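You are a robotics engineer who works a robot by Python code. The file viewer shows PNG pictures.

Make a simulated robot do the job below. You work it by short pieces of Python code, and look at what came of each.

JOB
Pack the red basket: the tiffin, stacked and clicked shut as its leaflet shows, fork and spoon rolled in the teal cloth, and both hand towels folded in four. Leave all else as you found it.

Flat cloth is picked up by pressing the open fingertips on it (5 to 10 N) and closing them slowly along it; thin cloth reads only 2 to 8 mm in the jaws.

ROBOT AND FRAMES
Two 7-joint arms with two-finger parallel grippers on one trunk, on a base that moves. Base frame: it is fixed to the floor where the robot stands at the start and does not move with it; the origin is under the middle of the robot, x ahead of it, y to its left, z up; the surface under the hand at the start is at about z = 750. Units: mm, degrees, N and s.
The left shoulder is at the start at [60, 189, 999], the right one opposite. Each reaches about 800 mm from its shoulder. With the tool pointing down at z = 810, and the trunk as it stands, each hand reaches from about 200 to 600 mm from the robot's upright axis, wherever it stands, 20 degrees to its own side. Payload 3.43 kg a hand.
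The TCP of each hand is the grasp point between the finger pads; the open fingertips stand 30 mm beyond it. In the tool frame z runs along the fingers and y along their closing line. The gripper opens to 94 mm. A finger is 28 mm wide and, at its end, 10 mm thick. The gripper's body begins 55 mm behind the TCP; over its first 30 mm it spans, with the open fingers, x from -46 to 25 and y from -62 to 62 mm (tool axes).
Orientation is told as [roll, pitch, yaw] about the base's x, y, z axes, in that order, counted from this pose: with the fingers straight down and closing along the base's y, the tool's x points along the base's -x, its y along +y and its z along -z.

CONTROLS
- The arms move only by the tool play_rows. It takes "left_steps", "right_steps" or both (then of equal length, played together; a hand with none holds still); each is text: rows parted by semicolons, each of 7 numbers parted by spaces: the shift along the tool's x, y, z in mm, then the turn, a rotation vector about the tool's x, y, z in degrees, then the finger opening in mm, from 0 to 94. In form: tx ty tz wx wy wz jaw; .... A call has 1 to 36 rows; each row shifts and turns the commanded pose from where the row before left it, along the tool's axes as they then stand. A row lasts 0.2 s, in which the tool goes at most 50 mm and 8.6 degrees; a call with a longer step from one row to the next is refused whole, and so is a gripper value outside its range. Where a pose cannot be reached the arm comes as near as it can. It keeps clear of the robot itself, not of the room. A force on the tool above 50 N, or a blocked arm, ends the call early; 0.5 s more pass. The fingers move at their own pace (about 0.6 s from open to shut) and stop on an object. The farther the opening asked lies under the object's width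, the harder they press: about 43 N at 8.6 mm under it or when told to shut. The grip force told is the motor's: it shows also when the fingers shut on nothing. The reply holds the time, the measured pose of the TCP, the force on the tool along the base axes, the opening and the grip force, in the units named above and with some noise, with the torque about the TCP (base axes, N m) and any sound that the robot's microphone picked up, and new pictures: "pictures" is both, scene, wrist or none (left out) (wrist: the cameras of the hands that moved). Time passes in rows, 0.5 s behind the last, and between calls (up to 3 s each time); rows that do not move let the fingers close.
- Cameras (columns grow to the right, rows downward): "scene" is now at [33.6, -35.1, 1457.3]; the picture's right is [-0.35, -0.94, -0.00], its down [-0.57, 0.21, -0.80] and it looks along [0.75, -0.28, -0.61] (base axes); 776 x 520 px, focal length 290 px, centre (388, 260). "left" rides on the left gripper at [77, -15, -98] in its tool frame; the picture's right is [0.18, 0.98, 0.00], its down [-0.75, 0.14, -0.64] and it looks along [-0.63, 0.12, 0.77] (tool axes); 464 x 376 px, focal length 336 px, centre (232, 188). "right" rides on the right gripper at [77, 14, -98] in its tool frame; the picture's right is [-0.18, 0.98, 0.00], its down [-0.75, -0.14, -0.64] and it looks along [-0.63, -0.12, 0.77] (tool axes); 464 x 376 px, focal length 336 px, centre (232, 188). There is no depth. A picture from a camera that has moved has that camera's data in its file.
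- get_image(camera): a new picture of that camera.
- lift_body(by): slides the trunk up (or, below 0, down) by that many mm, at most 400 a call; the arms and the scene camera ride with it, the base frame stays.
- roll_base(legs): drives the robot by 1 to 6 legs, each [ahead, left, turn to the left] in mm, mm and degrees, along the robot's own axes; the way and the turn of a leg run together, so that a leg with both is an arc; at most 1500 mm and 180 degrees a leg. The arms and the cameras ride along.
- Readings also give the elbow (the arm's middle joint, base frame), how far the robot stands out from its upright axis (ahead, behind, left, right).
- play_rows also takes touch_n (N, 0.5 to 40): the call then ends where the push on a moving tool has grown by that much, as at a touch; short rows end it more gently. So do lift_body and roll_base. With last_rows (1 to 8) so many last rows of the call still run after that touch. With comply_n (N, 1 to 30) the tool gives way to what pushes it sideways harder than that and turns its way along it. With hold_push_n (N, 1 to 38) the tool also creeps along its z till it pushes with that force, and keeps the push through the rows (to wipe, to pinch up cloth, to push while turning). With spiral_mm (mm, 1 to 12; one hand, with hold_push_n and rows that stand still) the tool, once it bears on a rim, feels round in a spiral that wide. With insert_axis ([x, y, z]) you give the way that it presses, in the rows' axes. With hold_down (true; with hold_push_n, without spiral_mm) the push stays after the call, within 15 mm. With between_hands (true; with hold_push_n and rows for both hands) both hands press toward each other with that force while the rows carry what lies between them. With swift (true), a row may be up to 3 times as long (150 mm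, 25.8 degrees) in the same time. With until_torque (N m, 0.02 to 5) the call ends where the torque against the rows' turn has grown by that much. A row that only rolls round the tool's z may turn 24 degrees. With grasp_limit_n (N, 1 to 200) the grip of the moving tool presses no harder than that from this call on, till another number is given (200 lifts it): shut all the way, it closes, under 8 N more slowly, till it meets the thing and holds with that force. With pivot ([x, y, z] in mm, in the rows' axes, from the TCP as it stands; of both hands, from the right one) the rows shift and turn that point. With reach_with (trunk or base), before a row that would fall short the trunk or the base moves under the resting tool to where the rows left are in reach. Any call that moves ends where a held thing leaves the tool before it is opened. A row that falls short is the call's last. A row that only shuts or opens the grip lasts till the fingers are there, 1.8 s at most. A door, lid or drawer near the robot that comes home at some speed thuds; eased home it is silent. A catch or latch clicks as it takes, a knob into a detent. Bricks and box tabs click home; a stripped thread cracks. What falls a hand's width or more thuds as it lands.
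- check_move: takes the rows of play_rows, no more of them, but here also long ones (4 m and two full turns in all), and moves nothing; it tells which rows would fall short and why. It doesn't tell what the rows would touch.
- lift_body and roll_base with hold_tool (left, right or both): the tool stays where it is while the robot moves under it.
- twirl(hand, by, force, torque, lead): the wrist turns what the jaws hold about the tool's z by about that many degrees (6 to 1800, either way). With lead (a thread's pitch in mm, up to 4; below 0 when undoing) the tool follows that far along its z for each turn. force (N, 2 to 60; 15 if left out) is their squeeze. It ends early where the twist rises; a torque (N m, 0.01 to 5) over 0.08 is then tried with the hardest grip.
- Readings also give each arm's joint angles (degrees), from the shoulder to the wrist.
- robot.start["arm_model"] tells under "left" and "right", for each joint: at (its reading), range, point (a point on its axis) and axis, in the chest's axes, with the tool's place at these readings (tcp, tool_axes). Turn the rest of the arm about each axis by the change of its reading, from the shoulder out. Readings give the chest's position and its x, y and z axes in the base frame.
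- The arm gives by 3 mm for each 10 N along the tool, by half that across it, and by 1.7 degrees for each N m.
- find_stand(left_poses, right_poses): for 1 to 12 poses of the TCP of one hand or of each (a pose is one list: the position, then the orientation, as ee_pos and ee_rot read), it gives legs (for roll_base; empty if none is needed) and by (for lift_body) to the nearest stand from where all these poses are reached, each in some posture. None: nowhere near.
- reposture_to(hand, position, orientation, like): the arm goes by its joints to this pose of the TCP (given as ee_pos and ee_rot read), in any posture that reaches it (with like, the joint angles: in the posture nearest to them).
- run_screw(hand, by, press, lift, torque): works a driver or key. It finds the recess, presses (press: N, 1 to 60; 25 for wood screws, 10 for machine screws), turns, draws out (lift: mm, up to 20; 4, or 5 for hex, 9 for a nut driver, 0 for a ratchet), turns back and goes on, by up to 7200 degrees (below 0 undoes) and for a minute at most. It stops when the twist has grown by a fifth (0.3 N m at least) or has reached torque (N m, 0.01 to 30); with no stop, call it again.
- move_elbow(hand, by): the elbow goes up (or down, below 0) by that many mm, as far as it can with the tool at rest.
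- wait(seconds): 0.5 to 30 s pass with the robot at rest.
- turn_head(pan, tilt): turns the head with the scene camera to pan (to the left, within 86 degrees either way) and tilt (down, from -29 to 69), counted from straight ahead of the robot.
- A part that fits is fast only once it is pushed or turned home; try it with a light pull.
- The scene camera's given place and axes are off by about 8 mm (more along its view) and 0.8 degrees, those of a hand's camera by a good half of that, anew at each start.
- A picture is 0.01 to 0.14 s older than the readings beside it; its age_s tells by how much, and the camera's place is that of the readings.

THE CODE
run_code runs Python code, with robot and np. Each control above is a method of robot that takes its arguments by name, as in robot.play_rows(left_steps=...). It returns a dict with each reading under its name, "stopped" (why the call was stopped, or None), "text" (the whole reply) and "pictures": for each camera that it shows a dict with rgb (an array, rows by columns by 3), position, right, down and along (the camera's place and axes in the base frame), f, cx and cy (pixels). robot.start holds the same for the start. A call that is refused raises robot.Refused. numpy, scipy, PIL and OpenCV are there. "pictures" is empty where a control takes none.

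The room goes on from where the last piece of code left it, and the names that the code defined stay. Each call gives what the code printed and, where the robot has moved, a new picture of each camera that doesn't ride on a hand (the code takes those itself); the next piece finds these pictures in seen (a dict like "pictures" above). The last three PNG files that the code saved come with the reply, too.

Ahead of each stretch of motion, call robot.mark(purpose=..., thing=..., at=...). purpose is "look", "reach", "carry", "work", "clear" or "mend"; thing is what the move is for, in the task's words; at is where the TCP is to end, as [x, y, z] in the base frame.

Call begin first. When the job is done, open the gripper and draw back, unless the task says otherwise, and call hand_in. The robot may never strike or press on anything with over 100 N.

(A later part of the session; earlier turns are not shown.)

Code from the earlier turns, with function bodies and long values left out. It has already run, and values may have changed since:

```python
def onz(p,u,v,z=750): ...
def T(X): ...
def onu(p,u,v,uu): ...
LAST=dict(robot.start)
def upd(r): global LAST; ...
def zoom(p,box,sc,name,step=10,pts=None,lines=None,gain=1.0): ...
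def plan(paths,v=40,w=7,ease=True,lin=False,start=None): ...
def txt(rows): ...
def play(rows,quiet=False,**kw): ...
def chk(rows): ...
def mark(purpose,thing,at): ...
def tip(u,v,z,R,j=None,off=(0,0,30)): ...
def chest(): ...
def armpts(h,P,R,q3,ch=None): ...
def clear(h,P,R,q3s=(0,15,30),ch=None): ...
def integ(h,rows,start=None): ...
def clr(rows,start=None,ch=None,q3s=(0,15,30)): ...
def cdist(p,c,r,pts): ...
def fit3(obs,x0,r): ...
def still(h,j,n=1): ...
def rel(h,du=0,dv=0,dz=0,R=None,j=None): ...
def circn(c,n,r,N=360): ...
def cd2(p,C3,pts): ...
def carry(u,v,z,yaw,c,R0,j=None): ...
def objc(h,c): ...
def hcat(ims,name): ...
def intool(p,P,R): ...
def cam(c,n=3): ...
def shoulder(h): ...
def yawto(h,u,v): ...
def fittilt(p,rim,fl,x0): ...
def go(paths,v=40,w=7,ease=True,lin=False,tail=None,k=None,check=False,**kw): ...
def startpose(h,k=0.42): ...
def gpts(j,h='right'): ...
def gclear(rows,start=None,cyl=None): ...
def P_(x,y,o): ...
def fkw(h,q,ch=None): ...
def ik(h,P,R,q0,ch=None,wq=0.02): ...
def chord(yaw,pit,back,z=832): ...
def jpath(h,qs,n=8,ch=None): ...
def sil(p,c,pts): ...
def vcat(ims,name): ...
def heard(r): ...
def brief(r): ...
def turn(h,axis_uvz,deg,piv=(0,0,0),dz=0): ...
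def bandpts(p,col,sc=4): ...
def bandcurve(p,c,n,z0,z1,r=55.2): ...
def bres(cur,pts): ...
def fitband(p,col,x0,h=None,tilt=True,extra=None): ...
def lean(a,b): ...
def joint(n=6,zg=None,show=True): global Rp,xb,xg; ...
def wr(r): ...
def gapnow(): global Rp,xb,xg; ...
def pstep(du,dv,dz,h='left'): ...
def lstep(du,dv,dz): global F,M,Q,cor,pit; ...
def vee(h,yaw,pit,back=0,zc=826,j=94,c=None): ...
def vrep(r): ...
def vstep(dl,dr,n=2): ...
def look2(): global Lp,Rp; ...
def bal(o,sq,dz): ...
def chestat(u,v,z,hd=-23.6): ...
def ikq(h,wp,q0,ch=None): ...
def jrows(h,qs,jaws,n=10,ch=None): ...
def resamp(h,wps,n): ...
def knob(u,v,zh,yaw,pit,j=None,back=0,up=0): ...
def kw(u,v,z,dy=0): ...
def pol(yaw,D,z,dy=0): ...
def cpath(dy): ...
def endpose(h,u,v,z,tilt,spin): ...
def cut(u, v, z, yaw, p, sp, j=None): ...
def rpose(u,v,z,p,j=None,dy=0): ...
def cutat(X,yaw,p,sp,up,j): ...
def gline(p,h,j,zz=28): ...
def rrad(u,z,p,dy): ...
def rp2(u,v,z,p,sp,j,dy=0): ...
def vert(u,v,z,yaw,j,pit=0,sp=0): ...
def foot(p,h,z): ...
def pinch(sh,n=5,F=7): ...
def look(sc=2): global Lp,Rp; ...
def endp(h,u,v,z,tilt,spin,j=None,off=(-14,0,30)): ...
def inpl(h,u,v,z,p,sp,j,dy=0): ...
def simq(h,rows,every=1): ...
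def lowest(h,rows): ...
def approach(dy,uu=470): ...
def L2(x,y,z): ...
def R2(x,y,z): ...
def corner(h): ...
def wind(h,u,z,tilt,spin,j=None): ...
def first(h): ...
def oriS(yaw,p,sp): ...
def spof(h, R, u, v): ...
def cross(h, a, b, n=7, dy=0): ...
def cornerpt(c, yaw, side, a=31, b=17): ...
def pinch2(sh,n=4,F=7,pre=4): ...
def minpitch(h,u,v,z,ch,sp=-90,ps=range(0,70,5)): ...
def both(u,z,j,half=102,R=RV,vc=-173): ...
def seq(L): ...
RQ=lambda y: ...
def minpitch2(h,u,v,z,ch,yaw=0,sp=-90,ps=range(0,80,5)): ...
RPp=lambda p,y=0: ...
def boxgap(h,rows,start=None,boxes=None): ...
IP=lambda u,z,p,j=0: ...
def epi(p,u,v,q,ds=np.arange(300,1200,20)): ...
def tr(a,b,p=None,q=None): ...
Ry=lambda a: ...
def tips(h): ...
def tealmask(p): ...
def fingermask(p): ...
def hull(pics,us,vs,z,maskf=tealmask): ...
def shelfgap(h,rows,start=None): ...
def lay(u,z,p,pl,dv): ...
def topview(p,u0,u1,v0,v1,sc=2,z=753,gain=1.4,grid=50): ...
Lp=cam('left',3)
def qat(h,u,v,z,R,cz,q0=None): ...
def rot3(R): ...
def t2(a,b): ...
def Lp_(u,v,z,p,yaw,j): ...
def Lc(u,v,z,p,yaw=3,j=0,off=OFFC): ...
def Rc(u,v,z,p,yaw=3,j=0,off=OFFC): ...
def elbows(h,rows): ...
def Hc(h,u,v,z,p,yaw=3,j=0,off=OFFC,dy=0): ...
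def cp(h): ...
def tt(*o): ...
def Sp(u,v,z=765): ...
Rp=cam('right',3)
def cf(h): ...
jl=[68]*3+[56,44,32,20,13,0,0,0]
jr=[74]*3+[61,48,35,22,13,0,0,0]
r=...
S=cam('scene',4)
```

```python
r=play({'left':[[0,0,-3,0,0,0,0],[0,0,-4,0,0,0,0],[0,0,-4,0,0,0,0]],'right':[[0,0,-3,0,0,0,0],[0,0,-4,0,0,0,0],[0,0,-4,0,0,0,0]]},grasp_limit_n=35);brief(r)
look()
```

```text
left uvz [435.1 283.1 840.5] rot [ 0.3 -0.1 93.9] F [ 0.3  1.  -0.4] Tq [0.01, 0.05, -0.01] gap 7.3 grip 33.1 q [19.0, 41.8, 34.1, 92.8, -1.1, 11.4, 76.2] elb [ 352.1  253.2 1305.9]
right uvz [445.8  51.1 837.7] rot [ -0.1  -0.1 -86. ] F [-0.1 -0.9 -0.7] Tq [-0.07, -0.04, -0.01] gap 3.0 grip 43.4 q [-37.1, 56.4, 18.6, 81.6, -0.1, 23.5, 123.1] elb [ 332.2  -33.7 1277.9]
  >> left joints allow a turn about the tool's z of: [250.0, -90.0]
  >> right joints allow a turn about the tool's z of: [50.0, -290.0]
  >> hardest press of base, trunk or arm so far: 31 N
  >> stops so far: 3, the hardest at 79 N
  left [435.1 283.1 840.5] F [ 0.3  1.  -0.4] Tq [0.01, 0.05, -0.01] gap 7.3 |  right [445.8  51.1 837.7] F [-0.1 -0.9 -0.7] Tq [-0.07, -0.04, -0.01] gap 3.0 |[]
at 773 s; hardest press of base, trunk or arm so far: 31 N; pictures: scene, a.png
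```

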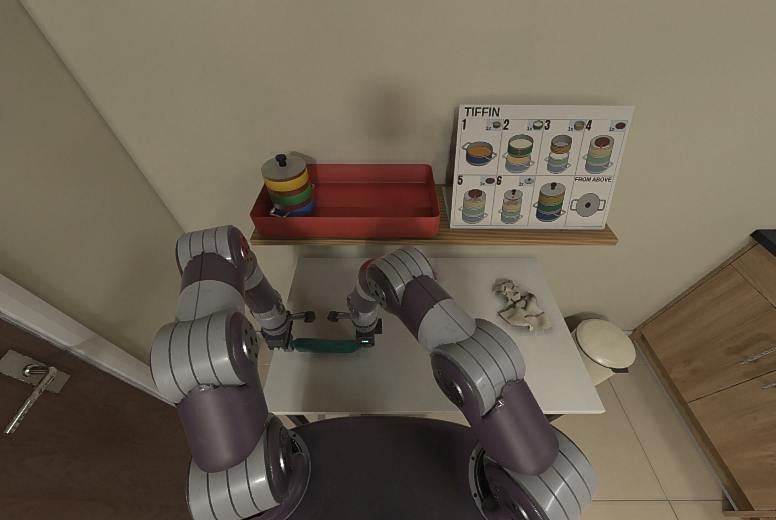

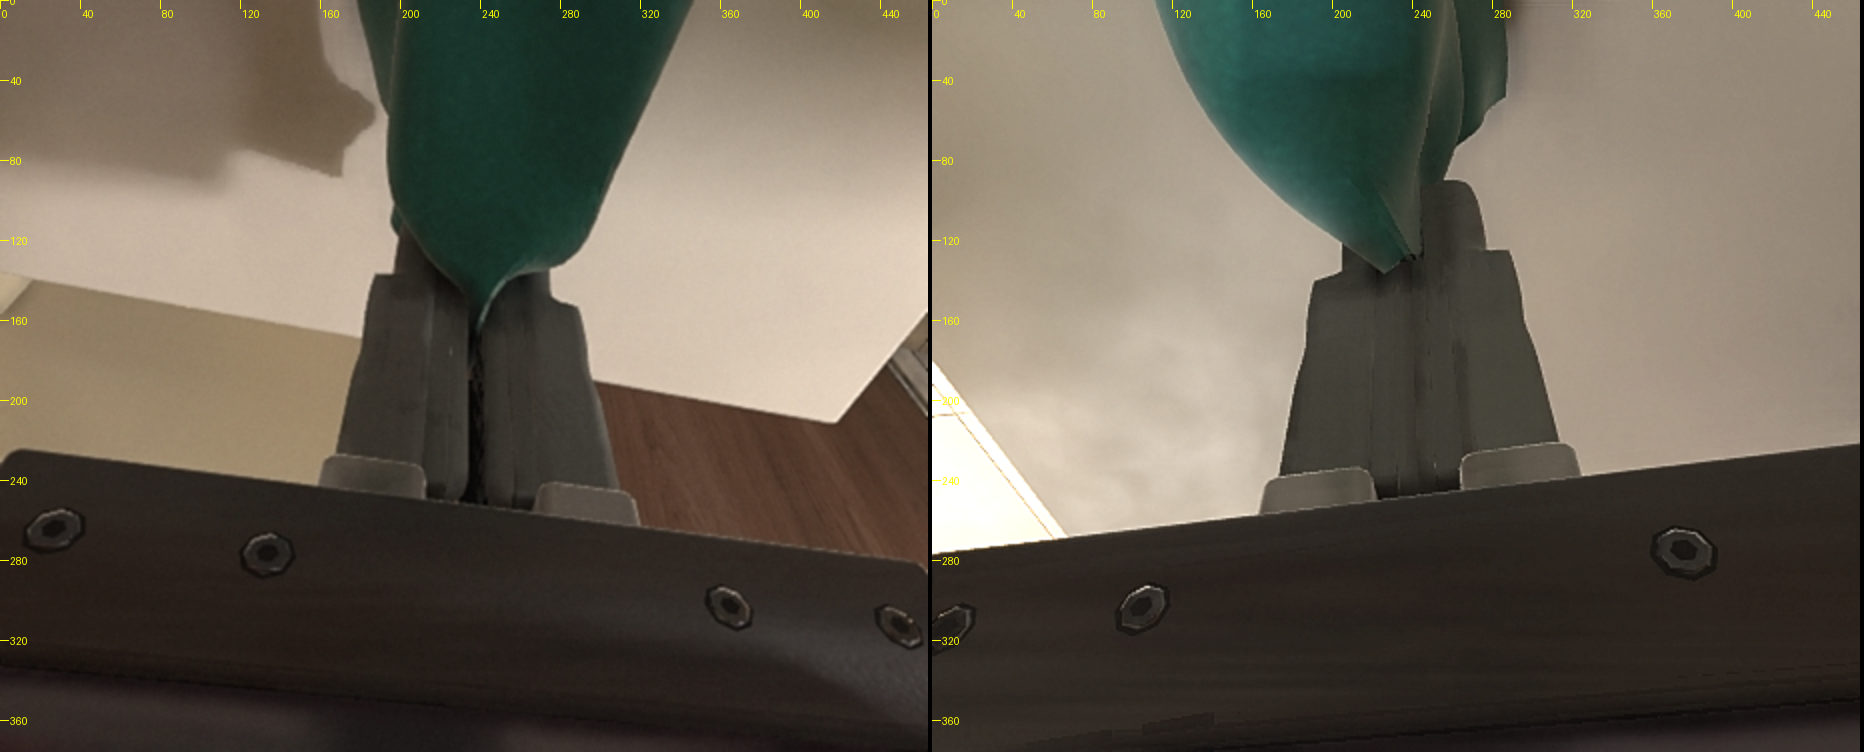

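```python
r=upd(robot.lift_body(by=130));brief(r);print(LAST['chest position'])
def roll2(u,z,p,vc=22,yaw=0,j=0,half=116.2,dz=4):
    y=np.radians(yaw);du,dv=-np.sin(y)*half,np.cos(y)*half
    return {'left':tip(u+du,vc+dv,z+dz,oriS(yaw,p,-91.5),j),'right':tip(u-du,vc-dv,z,oriS(yaw,p,88.5),j)}
wp=seq([roll2(445,1000,0,130,2,dz=3),roll2(470,1130,8,55,1),roll2(510,1215,14,24),roll2(565,1222,15,22)])
rows=plan(wp,v=24,w=5);chk(rows);clr(rows)
for h in rows: simq(h,rows[h],3);shelfgap(h,rows[h])
```

```text
  left [435.8 283.4 969.4] F [0.3 1.  0. ] Tq [0.01, 0.05, -0.01] gap 7.3 |  right [446.5  51.3 967.5] F [-0.2 -0.8 -0.5] Tq [-0.11, -0.05, 0.0] gap 3.0 |[] 
[29.3, -34.7, 1311.8]
17 rows: every row is in reach
left clear min 108 at row 16 of 17, end 108; wrist dist max 429
right clear min 102 at row 3 of 17, end 105; wrist dist max 450
left [[-1, 12, 77], [0, 16, 81], [1, 20, 86], [-1, 25, 93], [-2, 34, 97], [-2, 39, 97]] [-4, 18, 14, 92, -2, 40, 97]
left gap to shelf [94, 92, 90, 89, 88, 92, 93, 91, 92, 98, 109, 105, 99, 93, 81, 66, 59]
right [[0, 23, 122], [0, 25, 119], [-4, 25, 119], [-6, 28, 116], [-7, 35, 113], [-6, 40, 109]] [-16, 24, 7, 93, -6, 41, 108]
right gap to shelf [83, 81, 80, 80, 80, 84, 86, 84, 86, 92, 104, 102, 97, 91, 79, 63, 56]
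at 776 s; hardest press of base, trunk or arm so far: 31 N; pictures: scene
```

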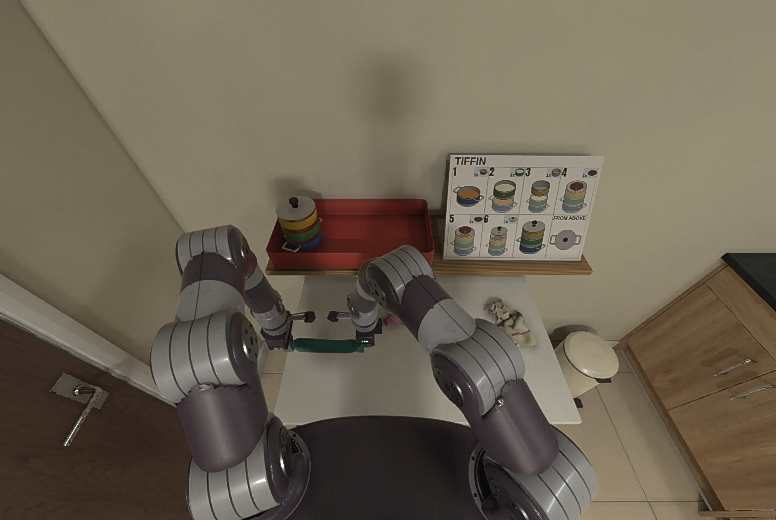

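```python
S0=cam('scene',4)
r=play(rows);brief(r)
S=cam('scene',4);look()
hcat([zoom(S0,(255,185,345,280),8,None,step=10,gain=1.4),zoom(S,(290,170,460,290),6,None,step=10,gain=1.4)],'b.png')
```

```text
left uvz [ 557.3  137.5 1255.6] rot [-15.    0.2  91.8] F [ 0.1 -0.3 -0.5] Tq [0.06, 0.06, 0.03] gap 7.3 grip 33.5 q [-4.2, 17.3, 15.1, 91.9, -2.2, 40.6, 97.7] elb [ 259.6  154.9 1578.9]
right uvz [ 554.5  -95.2 1251.1] rot [ 15.   -0.3 -88.4] F [-0.3  0.4 -0.4] Tq [-0.11, 0.01, -0.02] gap 3.0 grip 43.6 q [-16.1, 23.0, 8.8, 92.7, -6.0, 41.0, 108.4] elb [ 265.2 -162.4 1575. ]
  >> left joints allow a turn about the tool's z of: [270.0, -70.0]
  >> right joints allow a turn about the tool's z of: [60.0, -280.0]
  >> hardest press of base, trunk or arm so far: 31 N
  >> stops so far: 3, the hardest at 79 N
  left [ 557.3  137.5 1255.6] F [ 0.1 -0.3 -0.5] Tq [0.06, 0.06, 0.03] gap 7.3 |  right [ 554.5  -95.2 1251.1] F [-0.3  0.4 -0.4] Tq [-0.11, 0.01, -0.02] gap 3.0 |[]
at 781 s; hardest press of base, trunk or arm so far: 31 N; pictures: scene, a.png, b.png
```

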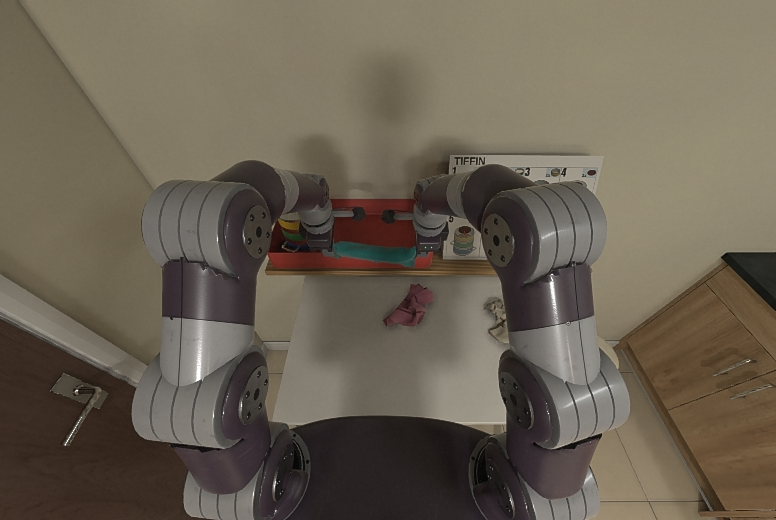

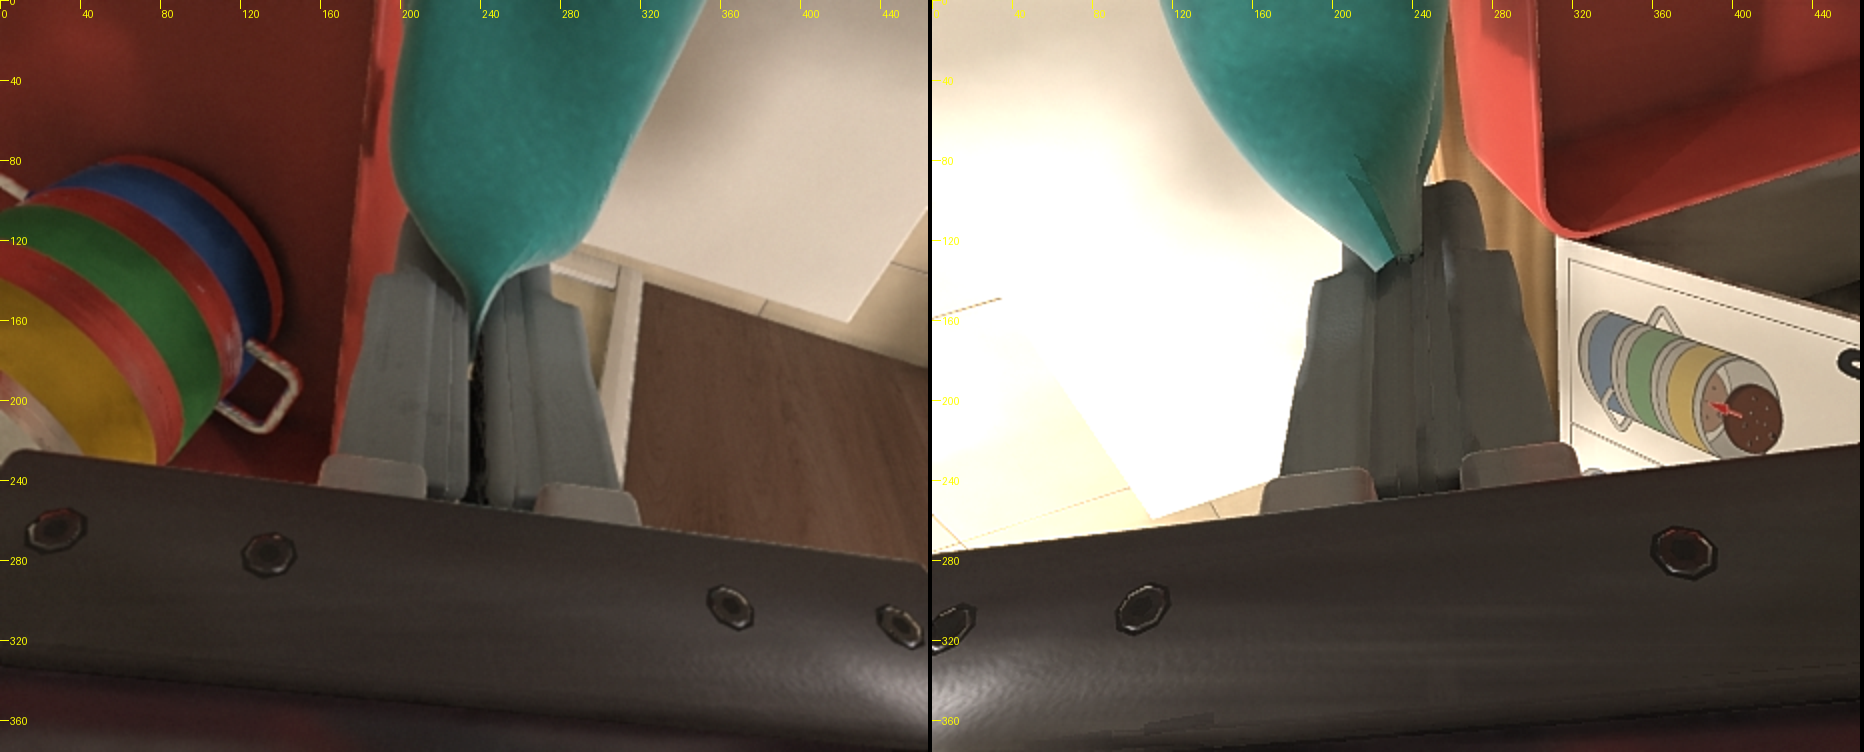

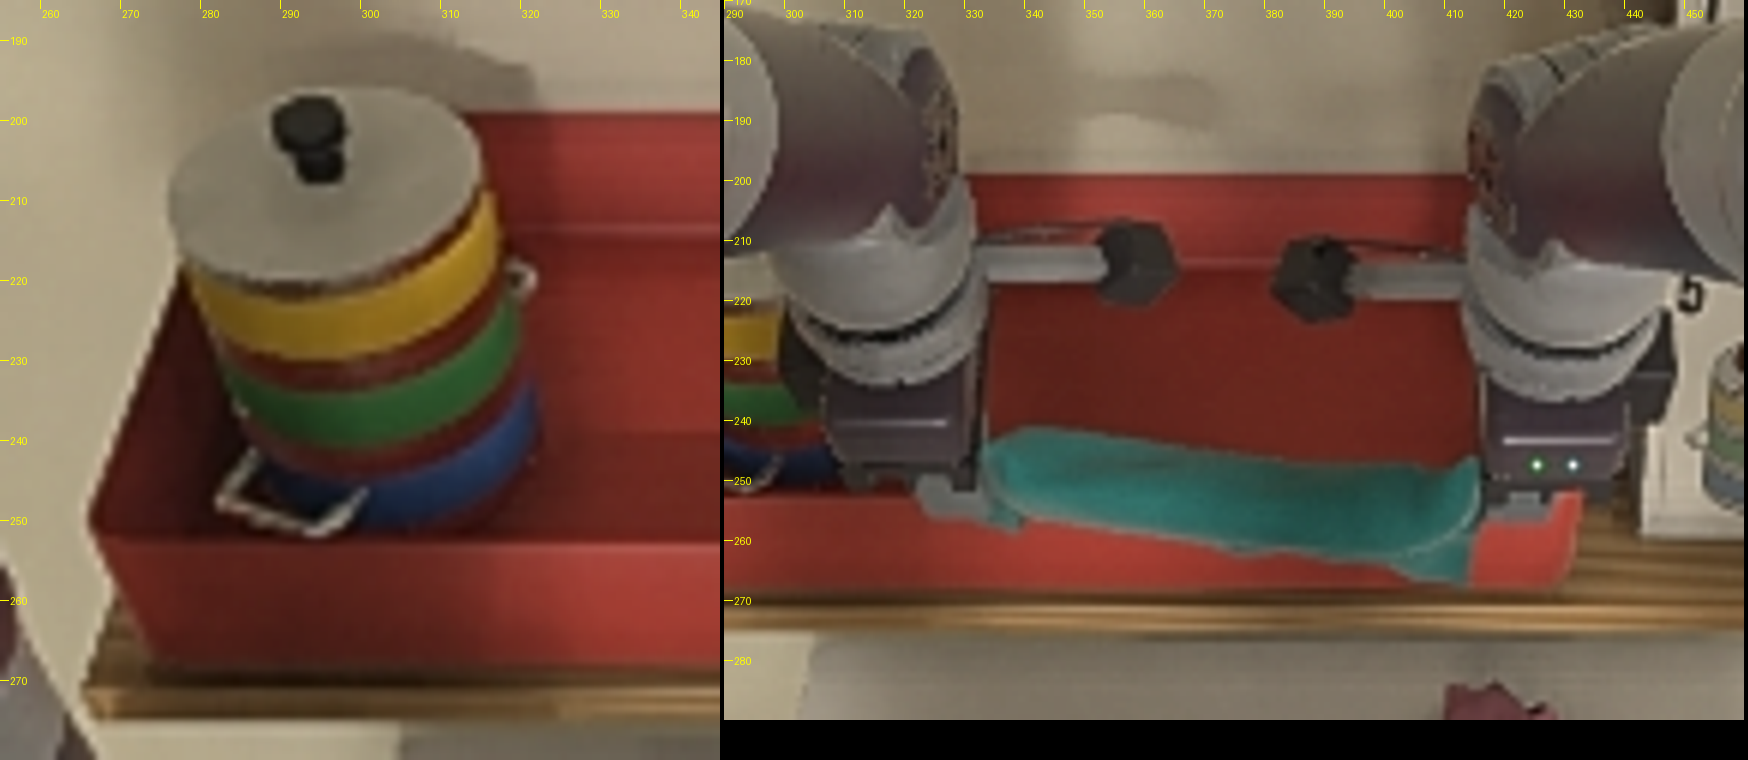

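```python
for nm,px,z in [('front rim',(302,2),1171),('front rim',(306,95),1171),('right rim',(335,116),1171),('right rim',(462,76),1171),('right floor edge',(320,78),1106),('right floor edge',(462,33),1106)]: print('R',nm,T(onz(Rp,*px,z)))
for nm,px,z in [('front rim',(188,2),1175),('front rim',(168,200),1175),('tiffin base',(62,77),1114),('tiffin base',(100,86),1114),('tiffin base',(135,125),1114),('tiffin base',(141,160),1114),('handle',(12,93),1152),('handle',(0,88),1152)]: print('L',nm,T(onz(Lp,*px,z)))
tt((Lp,14,94),(S0,319.5,222.5))
for px in [(314.5,207),(276,211)]: print('lid',T(onz(S0,*px,1265)))
for px in [(321.5,219)]: print('handle far',T(onz(S0,*px,1152)))
for px in [(400,262),(400,247.5),(345,256.5),(345,241.5),(413,267.5),(338,258.5)]: print('roll',px,[np.round(T(onu(S,*px,uu))).tolist() for uu in (545,565,585)])
print(T(onz(S0,380,213.5,1106)),T(onz(S0,380,199,1171)))
```

```text
R front rim [ 610.6  -66.7 1171. ]
R front rim [ 611.9 -116.  1171. ]
R right rim [ 631.1 -135.3 1171. ]
R right rim [ 719.7 -131.9 1171. ]
R right floor edge [ 652.7 -139.  1106. ]
R right floor edge [ 776.9 -132.8 1106. ]
L front rim [ 610.3  104.8 1175. ]
L front rim [ 607.1  242.1 1175. ]
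L tiffin base [ 735.7  206.3 1114. ]
L tiffin base [ 699.9  202.7 1114. ]
L tiffin base [ 666.8  228.8 1114. ]
L tiffin base [ 659.3  264.9 1114. ]
L handle [ 752.6  211.9 1152. ]
L handle [ 763.   211.1 1152. ]
[ 754.2  214.3 1150.2] [1.1, 1.1]
lid [ 690.1  197.3 1265. ]
lid [ 670.   298.7 1265. ]
handle far [ 771.   210.7 1152. ]
roll (400, 262) [[545.0, -42.0, 1207.0], [565.0, -43.0, 1184.0], [585.0, -44.0, 1161.0]]
roll (400, 247.5) [[545.0, -40.0, 1261.0], [565.0, -41.0, 1240.0], [585.0, -42.0, 1219.0]]
roll (345, 256.5) [[545.0, 98.0, 1224.0], [565.0, 103.0, 1202.0], [585.0, 108.0, 1180.0]]
roll (345, 241.5) [[545.0, 93.0, 1278.0], [565.0, 97.0, 1258.0], [585.0, 102.0, 1238.0]]
roll (413, 267.5) [[545.0, -77.0, 1186.0], [565.0, -79.0, 1162.0], [585.0, -81.0, 1138.0]]
roll (338, 258.5) [[545.0, 117.0, 1216.0], [565.0, 123.0, 1193.0], [585.0, 128.0, 1171.0]]
[ 859.4   25.1 1106. ] [ 856.8   24.  1171. ]
at 781 s; hardest press of base, trunk or arm so far: 31 N; pictures: none, as the robot has not moved
```

```python
path=[(600,1205,15,25,-3),(642,1200,15,26,-3),(678,1170,17,26,-4),(718,1143,21,26,-5),(765,1134,28,28,-5),(805,1131,35,31,-5)]
wp=seq([roll2(u,z,p,vc,dz=dz) for u,z,p,vc,dz in path])
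rows=plan(wp,v=16,w=4);chk(rows)
BW=[((594,-625,1080),(880,356,1106)),((606,-142,1100),(612,344,1173)),((852,-142,1100),(858,344,1173)),((606,-139,1100),(858,-133,1173)),((680,199,1100),(745,330,1270)),((655,208,1100),(780,330,1270)),((640,-596,1100),(880,-174,1200)),((700,-596,1200),(880,-174,1370))]
for h in rows: simq(h,rows[h],3);boxgap(h,rows[h],boxes=BW)
ch=None
for p in (33,36,40):
    w_=roll2(820,1112,p,32)
    print(p,[round(ik(h,w_[h][0],w_[h][1],LAST[h+'_joint angles'],None,0.005)[1],1) for h in w_])
```

```text
18 rows: every row is in reach
left [[-2, 40, 97], [-1, 42, 96], [-1, 45, 95], [-1, 42, 95], [-2, 39, 95], [-2, 34, 95]] [-2, 67, 3, 42, -2, 32, 95]
left gap to walls [55, 41, 31, 25, 22, 25, 19, 9, 9, 9, 9, 9, 8, 8, 7, 7, 6, 5]
right [[-6, 41, 108], [-5, 44, 107], [-5, 48, 105], [-6, 46, 105], [-7, 43, 105], [-10, 40, 107]] [-12, 76, -5, 35, -11, 40, 107]
right gap to walls [54, 42, 34, 28, 25, 28, 32, 29, 28, 28, 28, 28, 21, 14, 7, 1, 0, 0]
33 [0.0, 8.8]
36 [0.0, 1.8]
40 [0.0, 0.0]
at 781 s; hardest press of base, trunk or arm so far: 31 N; pictures: scene
```

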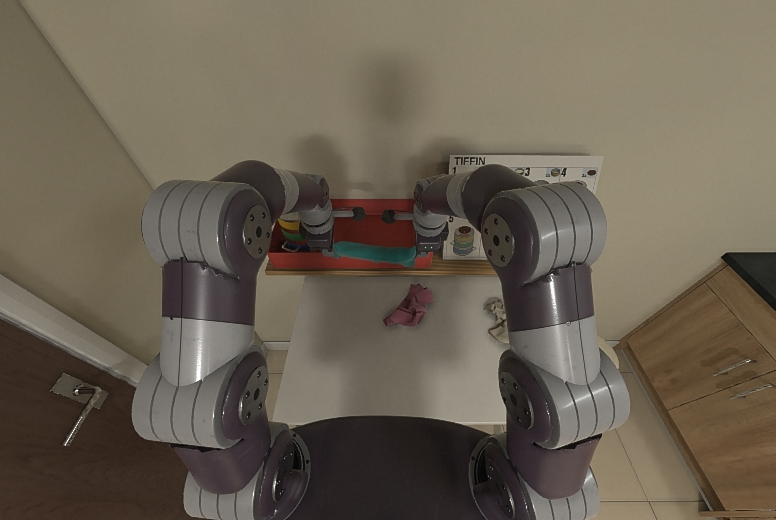

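```python
wp=seq([roll2(u,z,p,vc,dz=dz) for u,z,p,vc,dz in path[:4]])
r=go(wp,v=16,w=4);brief(r)
S=cam('scene',4);look()
zoom(S,(300,180,450,280),7,'b.png',step=10,gain=1.6)
```

```text
left uvz [ 707.2  141.9 1167.2] rot [-20.8   0.8  91.1] F [ 0.3 -1.2 -0.4] Tq [0.08, 0.08, 0.05] gap 7.3 grip 33.9 q [-2.4, 51.3, 8.9, 58.5, -0.9, 40.3, 94.4] elb [ 377.1  153.7 1459.9]
right uvz [ 707.4  -91.2 1171.9] rot [ 21.3  -0.4 -89. ] F [-0.3  1.  -0.4] Tq [-0.09, 0.01, -0.02] gap 3.0 grip 43.1 q [-12.8, 56.4, 2.7, 56.8, -6.6, 43.3, 105.5] elb [ 377.  -148.6 1451.9]
  >> left joints allow a turn about the tool's z of: [260.0, -70.0]
  >> right joints allow a turn about the tool's z of: [60.0, -270.0]
  >> hardest press of base, trunk or arm so far: 31 N
  >> stops so far: 3, the hardest at 79 N
  left [ 707.2  141.9 1167.2] F [ 0.3 -1.2 -0.4] Tq [0.08, 0.08, 0.05] gap 7.3 |  right [ 707.4  -91.2 1171.9] F [-0.3  1.  -0.4] Tq [-0.09, 0.01, -0.02] gap 3.0 |[]
at 785 s; hardest press of base, trunk or arm so far: 31 N; pictures: scene, a.png, b.png
```

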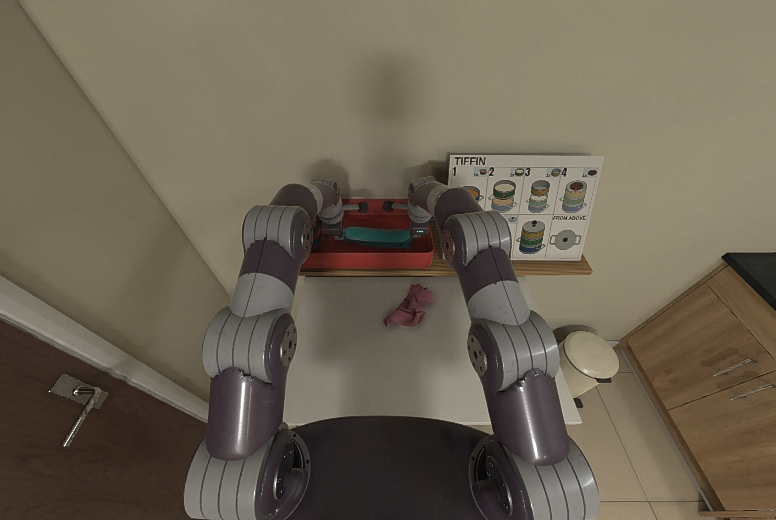

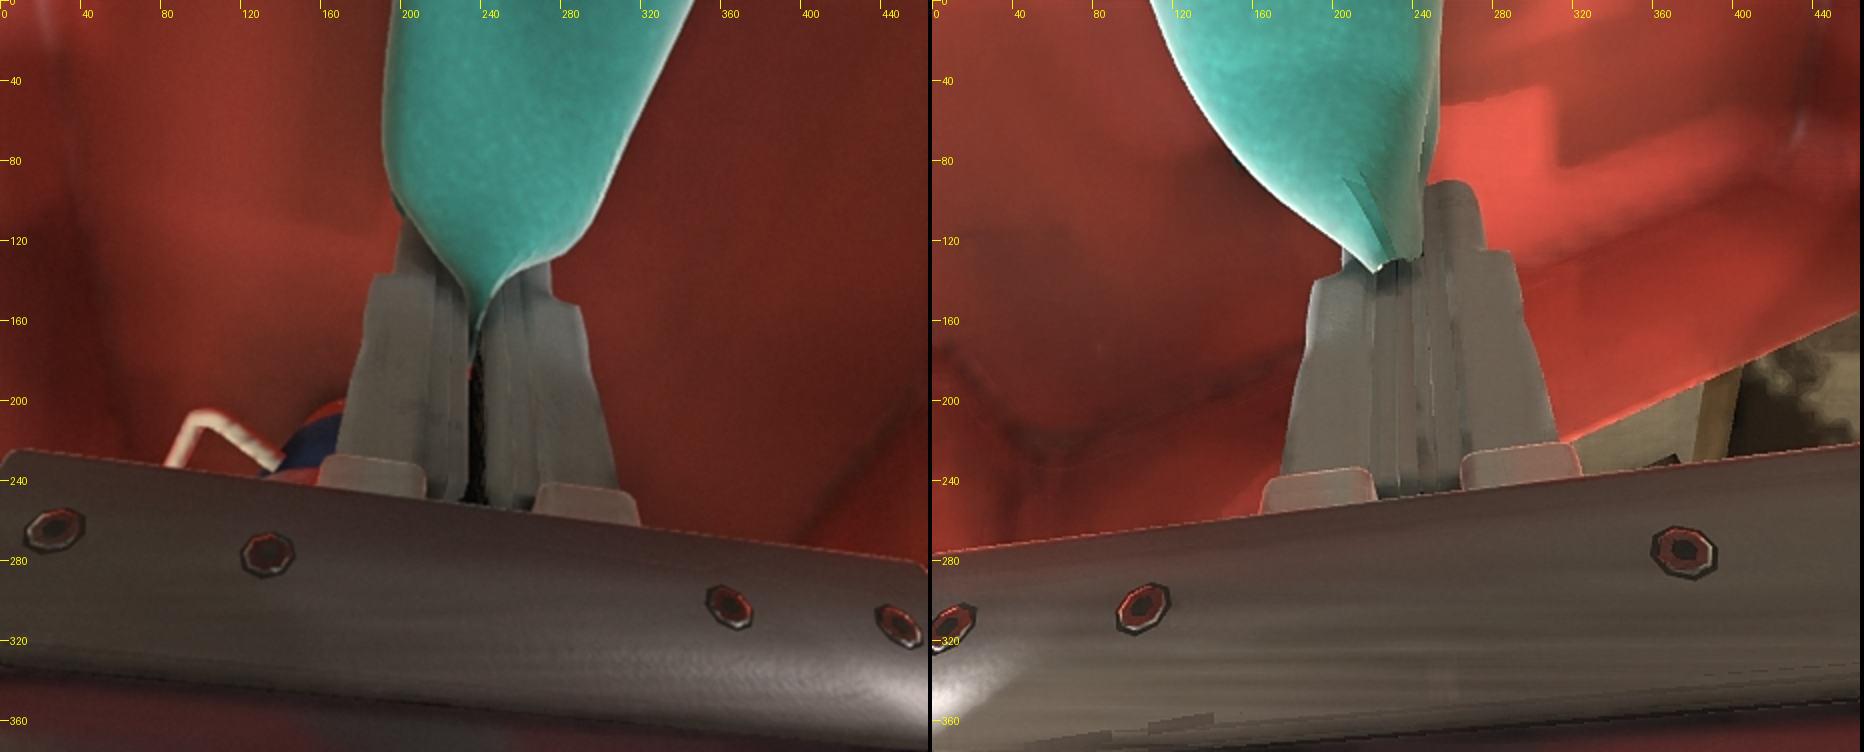

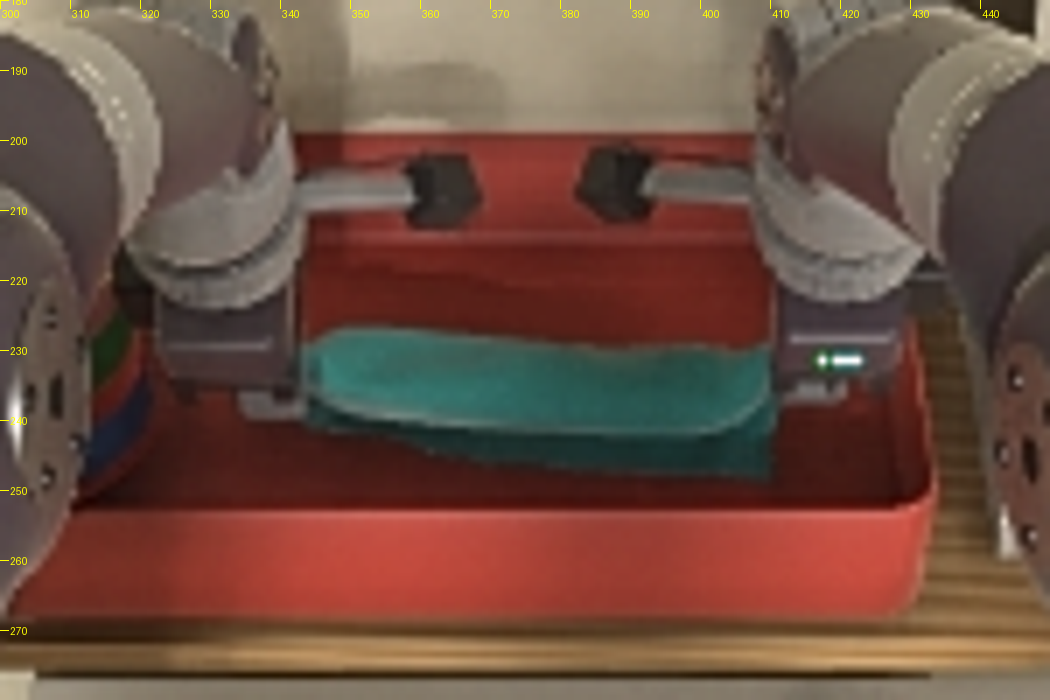

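```python
def roll3(u,z,p,vc,dz,lean,j=0):
    w_=roll2(u,z,p,vc,dz=dz,j=j);w_['right']=tip(u,vc-116.2,z,oriS(-lean,p,88.5-lean),j);return w_
wp=seq([roll3(765,1134,28,28,-5,3),roll3(803,1130,35,31,-4,6)])
r=go(wp,v=14,w=4,check=True,quiet=True);brief(r)
wp=seq([roll3(809,1122,37,32,0,6),roll3(811,1114,38,32,4,6)])
r=go(wp,v=5,w=4,touch_n=4,quiet=True);brief(r)
print(tips('left'),tips('right'))
S=cam('scene',4);look()
zoom(S,(300,180,450,280),7,'b.png',step=10,gain=1.6)
```

```text
left clear min -19 at row 6 of 7, end -19; wrist dist max 567
right clear min -15 at row 6 of 7, end -15; wrist dist max 586
  left [ 786.8  147.3 1149.7] F [-0.1 -1.2 -0.5] Tq [0.1, 0.03, 0.1] gap 7.3 |  right [ 787.4  -82.9 1154.1] F [-0.5  0.8  0. ] Tq [-0.07, 0.04, -0.04] gap 3.0 |[] 
  left [ 791.5  148.1 1144.7] F [ 0.3 -1.9  1.2] Tq [0.14, 0.07, 0.17] gap 7.3 |  right [ 791.7  -82.  1140.3] F [-0.2  0.5  1.9] Tq [-0.08, -0.02, -0.07] gap 3.0 |[] stopped in row 5 (left hand): the force on the tool changed by as much as was asked; the commanded pose now lies on the row's line, as far along as the tool got
[ 810.   148.  1121.1] [ 810.1  -83.8 1116.7]
at 789 s; hardest press of base, trunk or arm so far: 31 N; pictures: scene, a.png, b.png
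```

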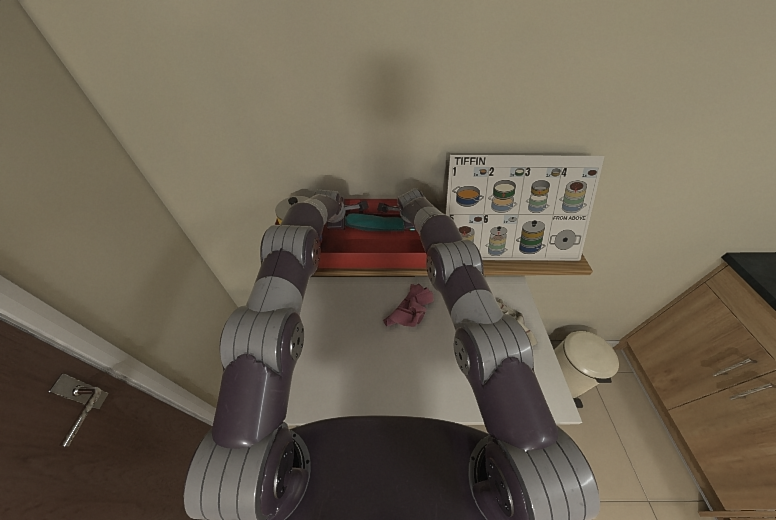

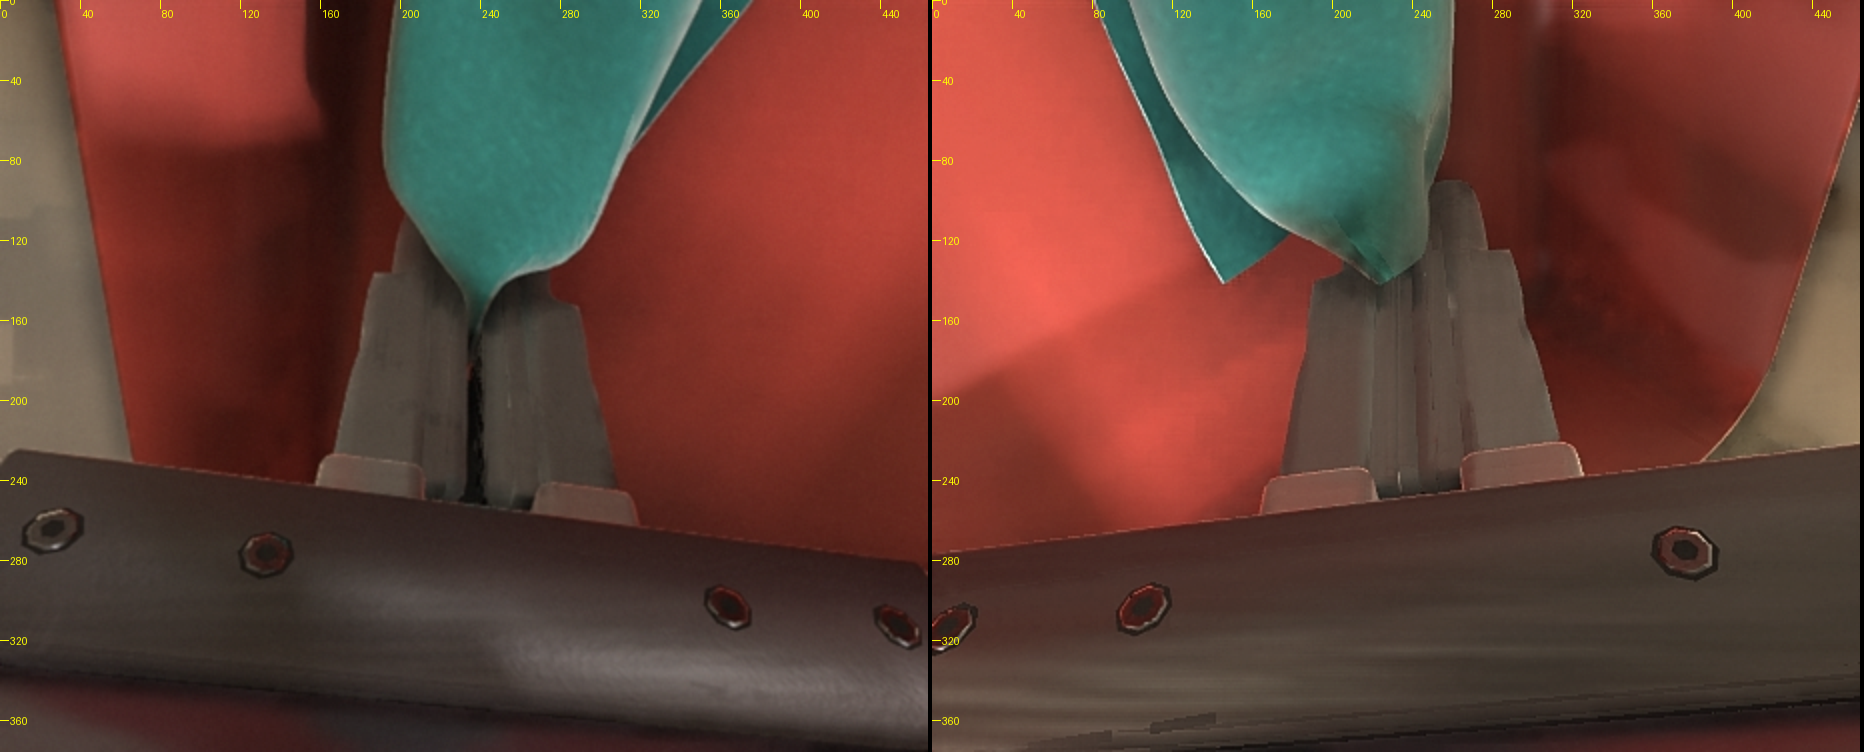

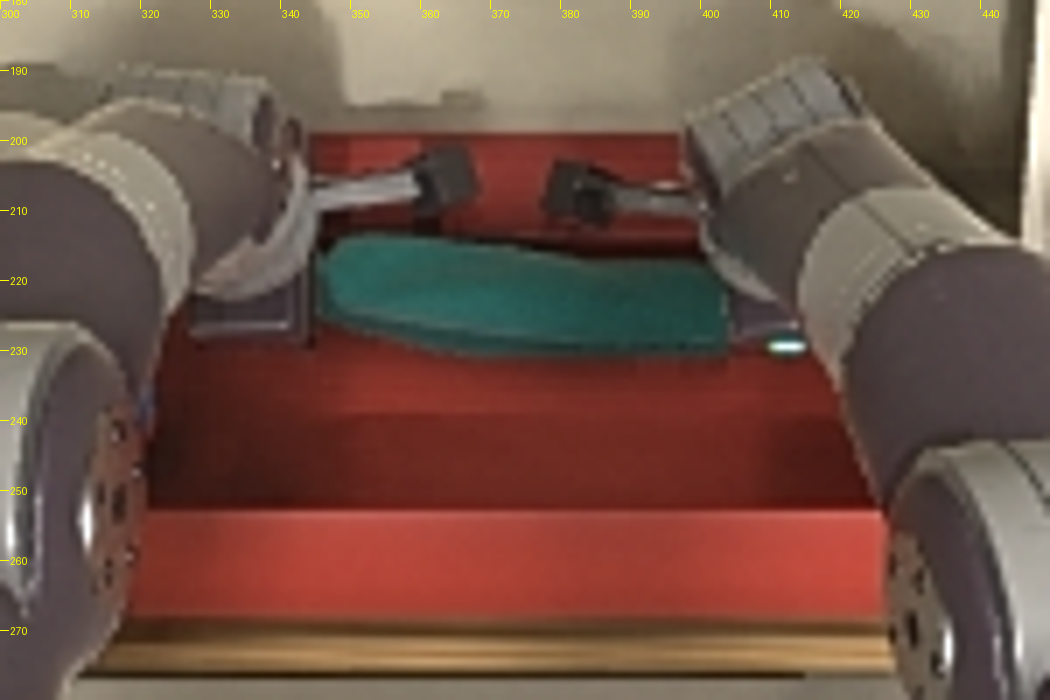

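```python
mark('clear','roll of fork and spoon',(700,-84,1260))
rows=[[0,0,-3,0,0,0,13],[0,0,-4,0,0,0,19],[0,0,-5,0,0,0,24],[0,0,-9,0,0,0,26],[0,0,-14,0,0,0,26],[0,0,-18,0,0,0,26],[0,0,-18,0,0,0,26],[0,0,-10,0,0,0,26]]
r=play({'left':rows,'right':rows},grasp_limit_n=200);brief(r)
S=cam('scene',4);look()
zoom(S,(300,180,450,280),7,'b.png',step=10,gain=1.6)
```

```text
left uvz [ 741.1  148.2 1207.3] rot [-38.    0.8  91.1] F [ 0.3 -1.7 -0.3] Tq [0.15, 0.02, 0.16] gap 27.1 grip 0.1 q [-2.0, 44.2, 13.9, 63.0, -4.0, 20.9, 96.8] elb [ 361.4  156.9 1481. ]
right uvz [ 741.3  -76.9 1203.4] rot [ 37.7  -4.6 -90.1] F [-0.2  0.9  0. ] Tq [-0.1, -0.01, -0.08] gap 26.7 grip 0.0 q [-16.1, 51.5, 8.7, 57.1, -27.7, 29.6, 124.6] elb [ 365.6 -135.  1460. ]
  >> left joints allow a turn about the tool's z of: [270.0, -70.0]
  >> right joints allow a turn about the tool's z of: [50.0, -290.0]
  >> hardest press of base, trunk or arm so far: 31 N
  >> stops so far: 3, the hardest at 79 N
  left [ 741.1  148.2 1207.3] F [ 0.3 -1.7 -0.3] Tq [0.15, 0.02, 0.16] gap 27.1 |  right [ 741.3  -76.9 1203.4] F [-0.2  0.9  0. ] Tq [-0.1, -0.01, -0.08] gap 26.7 |[]
at 791 s; hardest press of base, trunk or arm so far: 31 N; pictures: scene, a.png, b.png
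```

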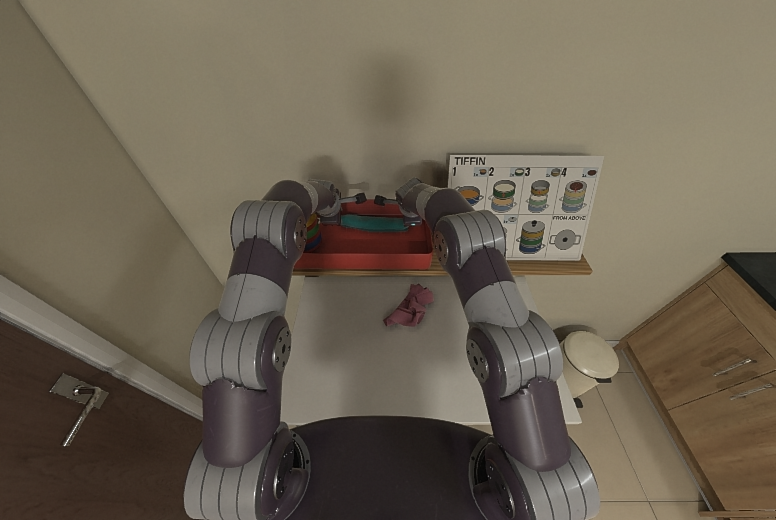

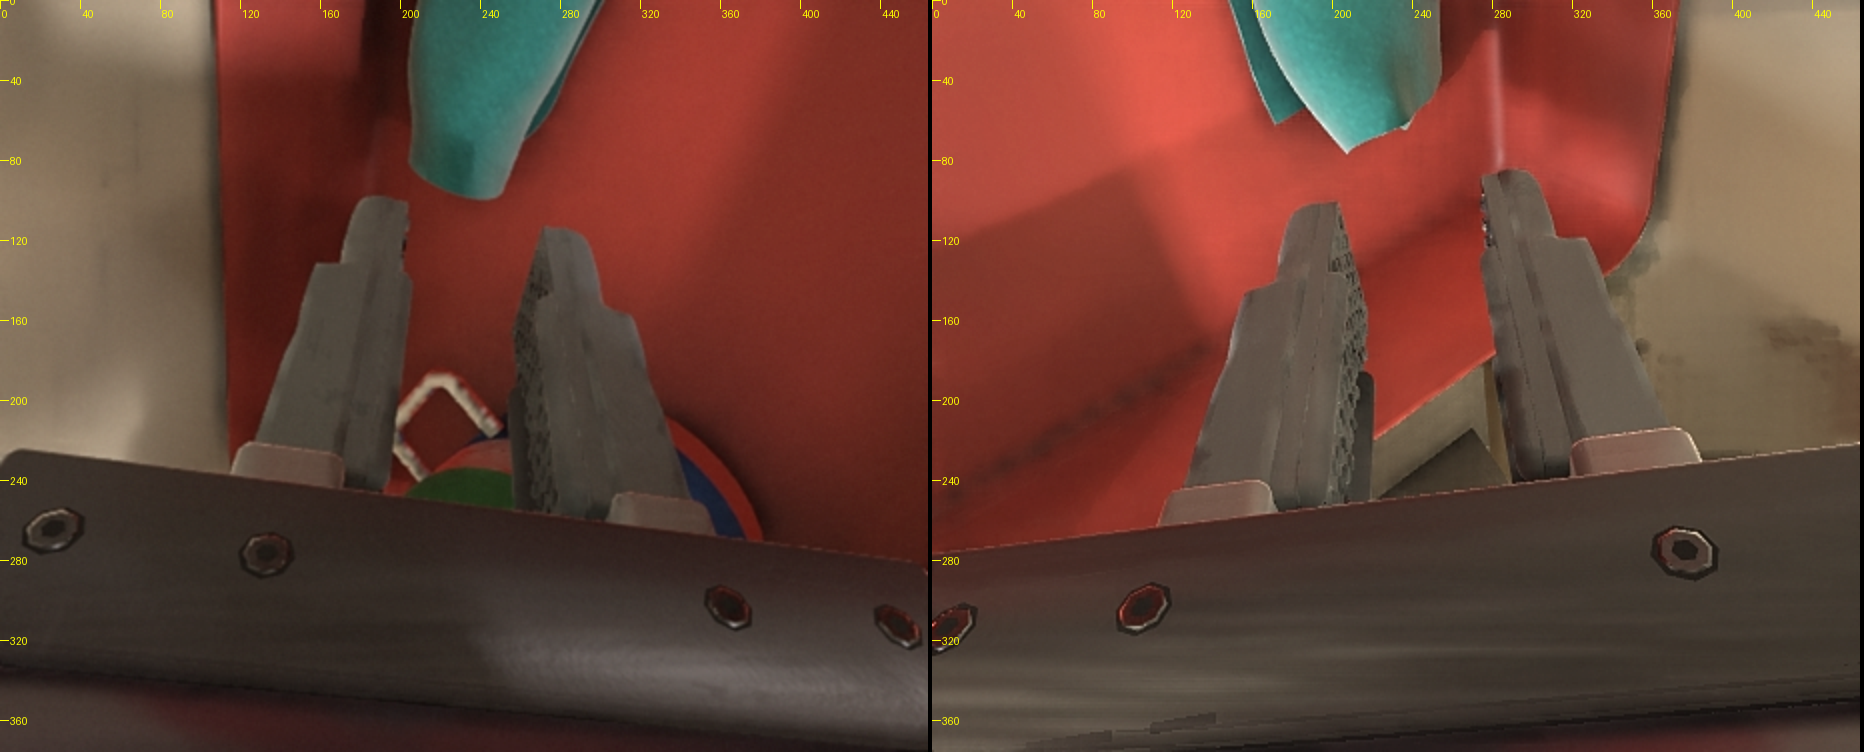

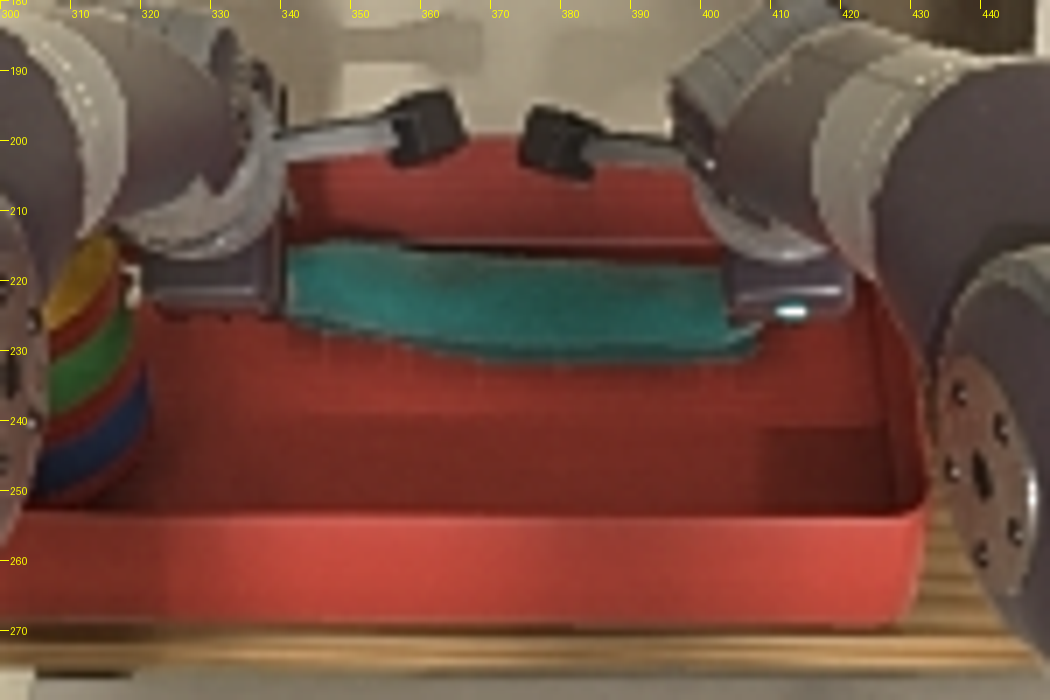

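```python
print(T(onz(S,385,231.5,1106)),T(onz(S,385,217,1130)))
S=cam('scene',8)
hcat([topview(S,560,860,-260,60,3,z=760,gain=1.7),topview(S0,500,800,-620,-340,3,z=760,gain=1.5)],'a.png')
```

```text
[ 766.8    3.6 1106. ] [ 812.6    4.8 1130. ]
at 791 s; hardest press of base, trunk or arm so far: 31 N; pictures: a.png
```

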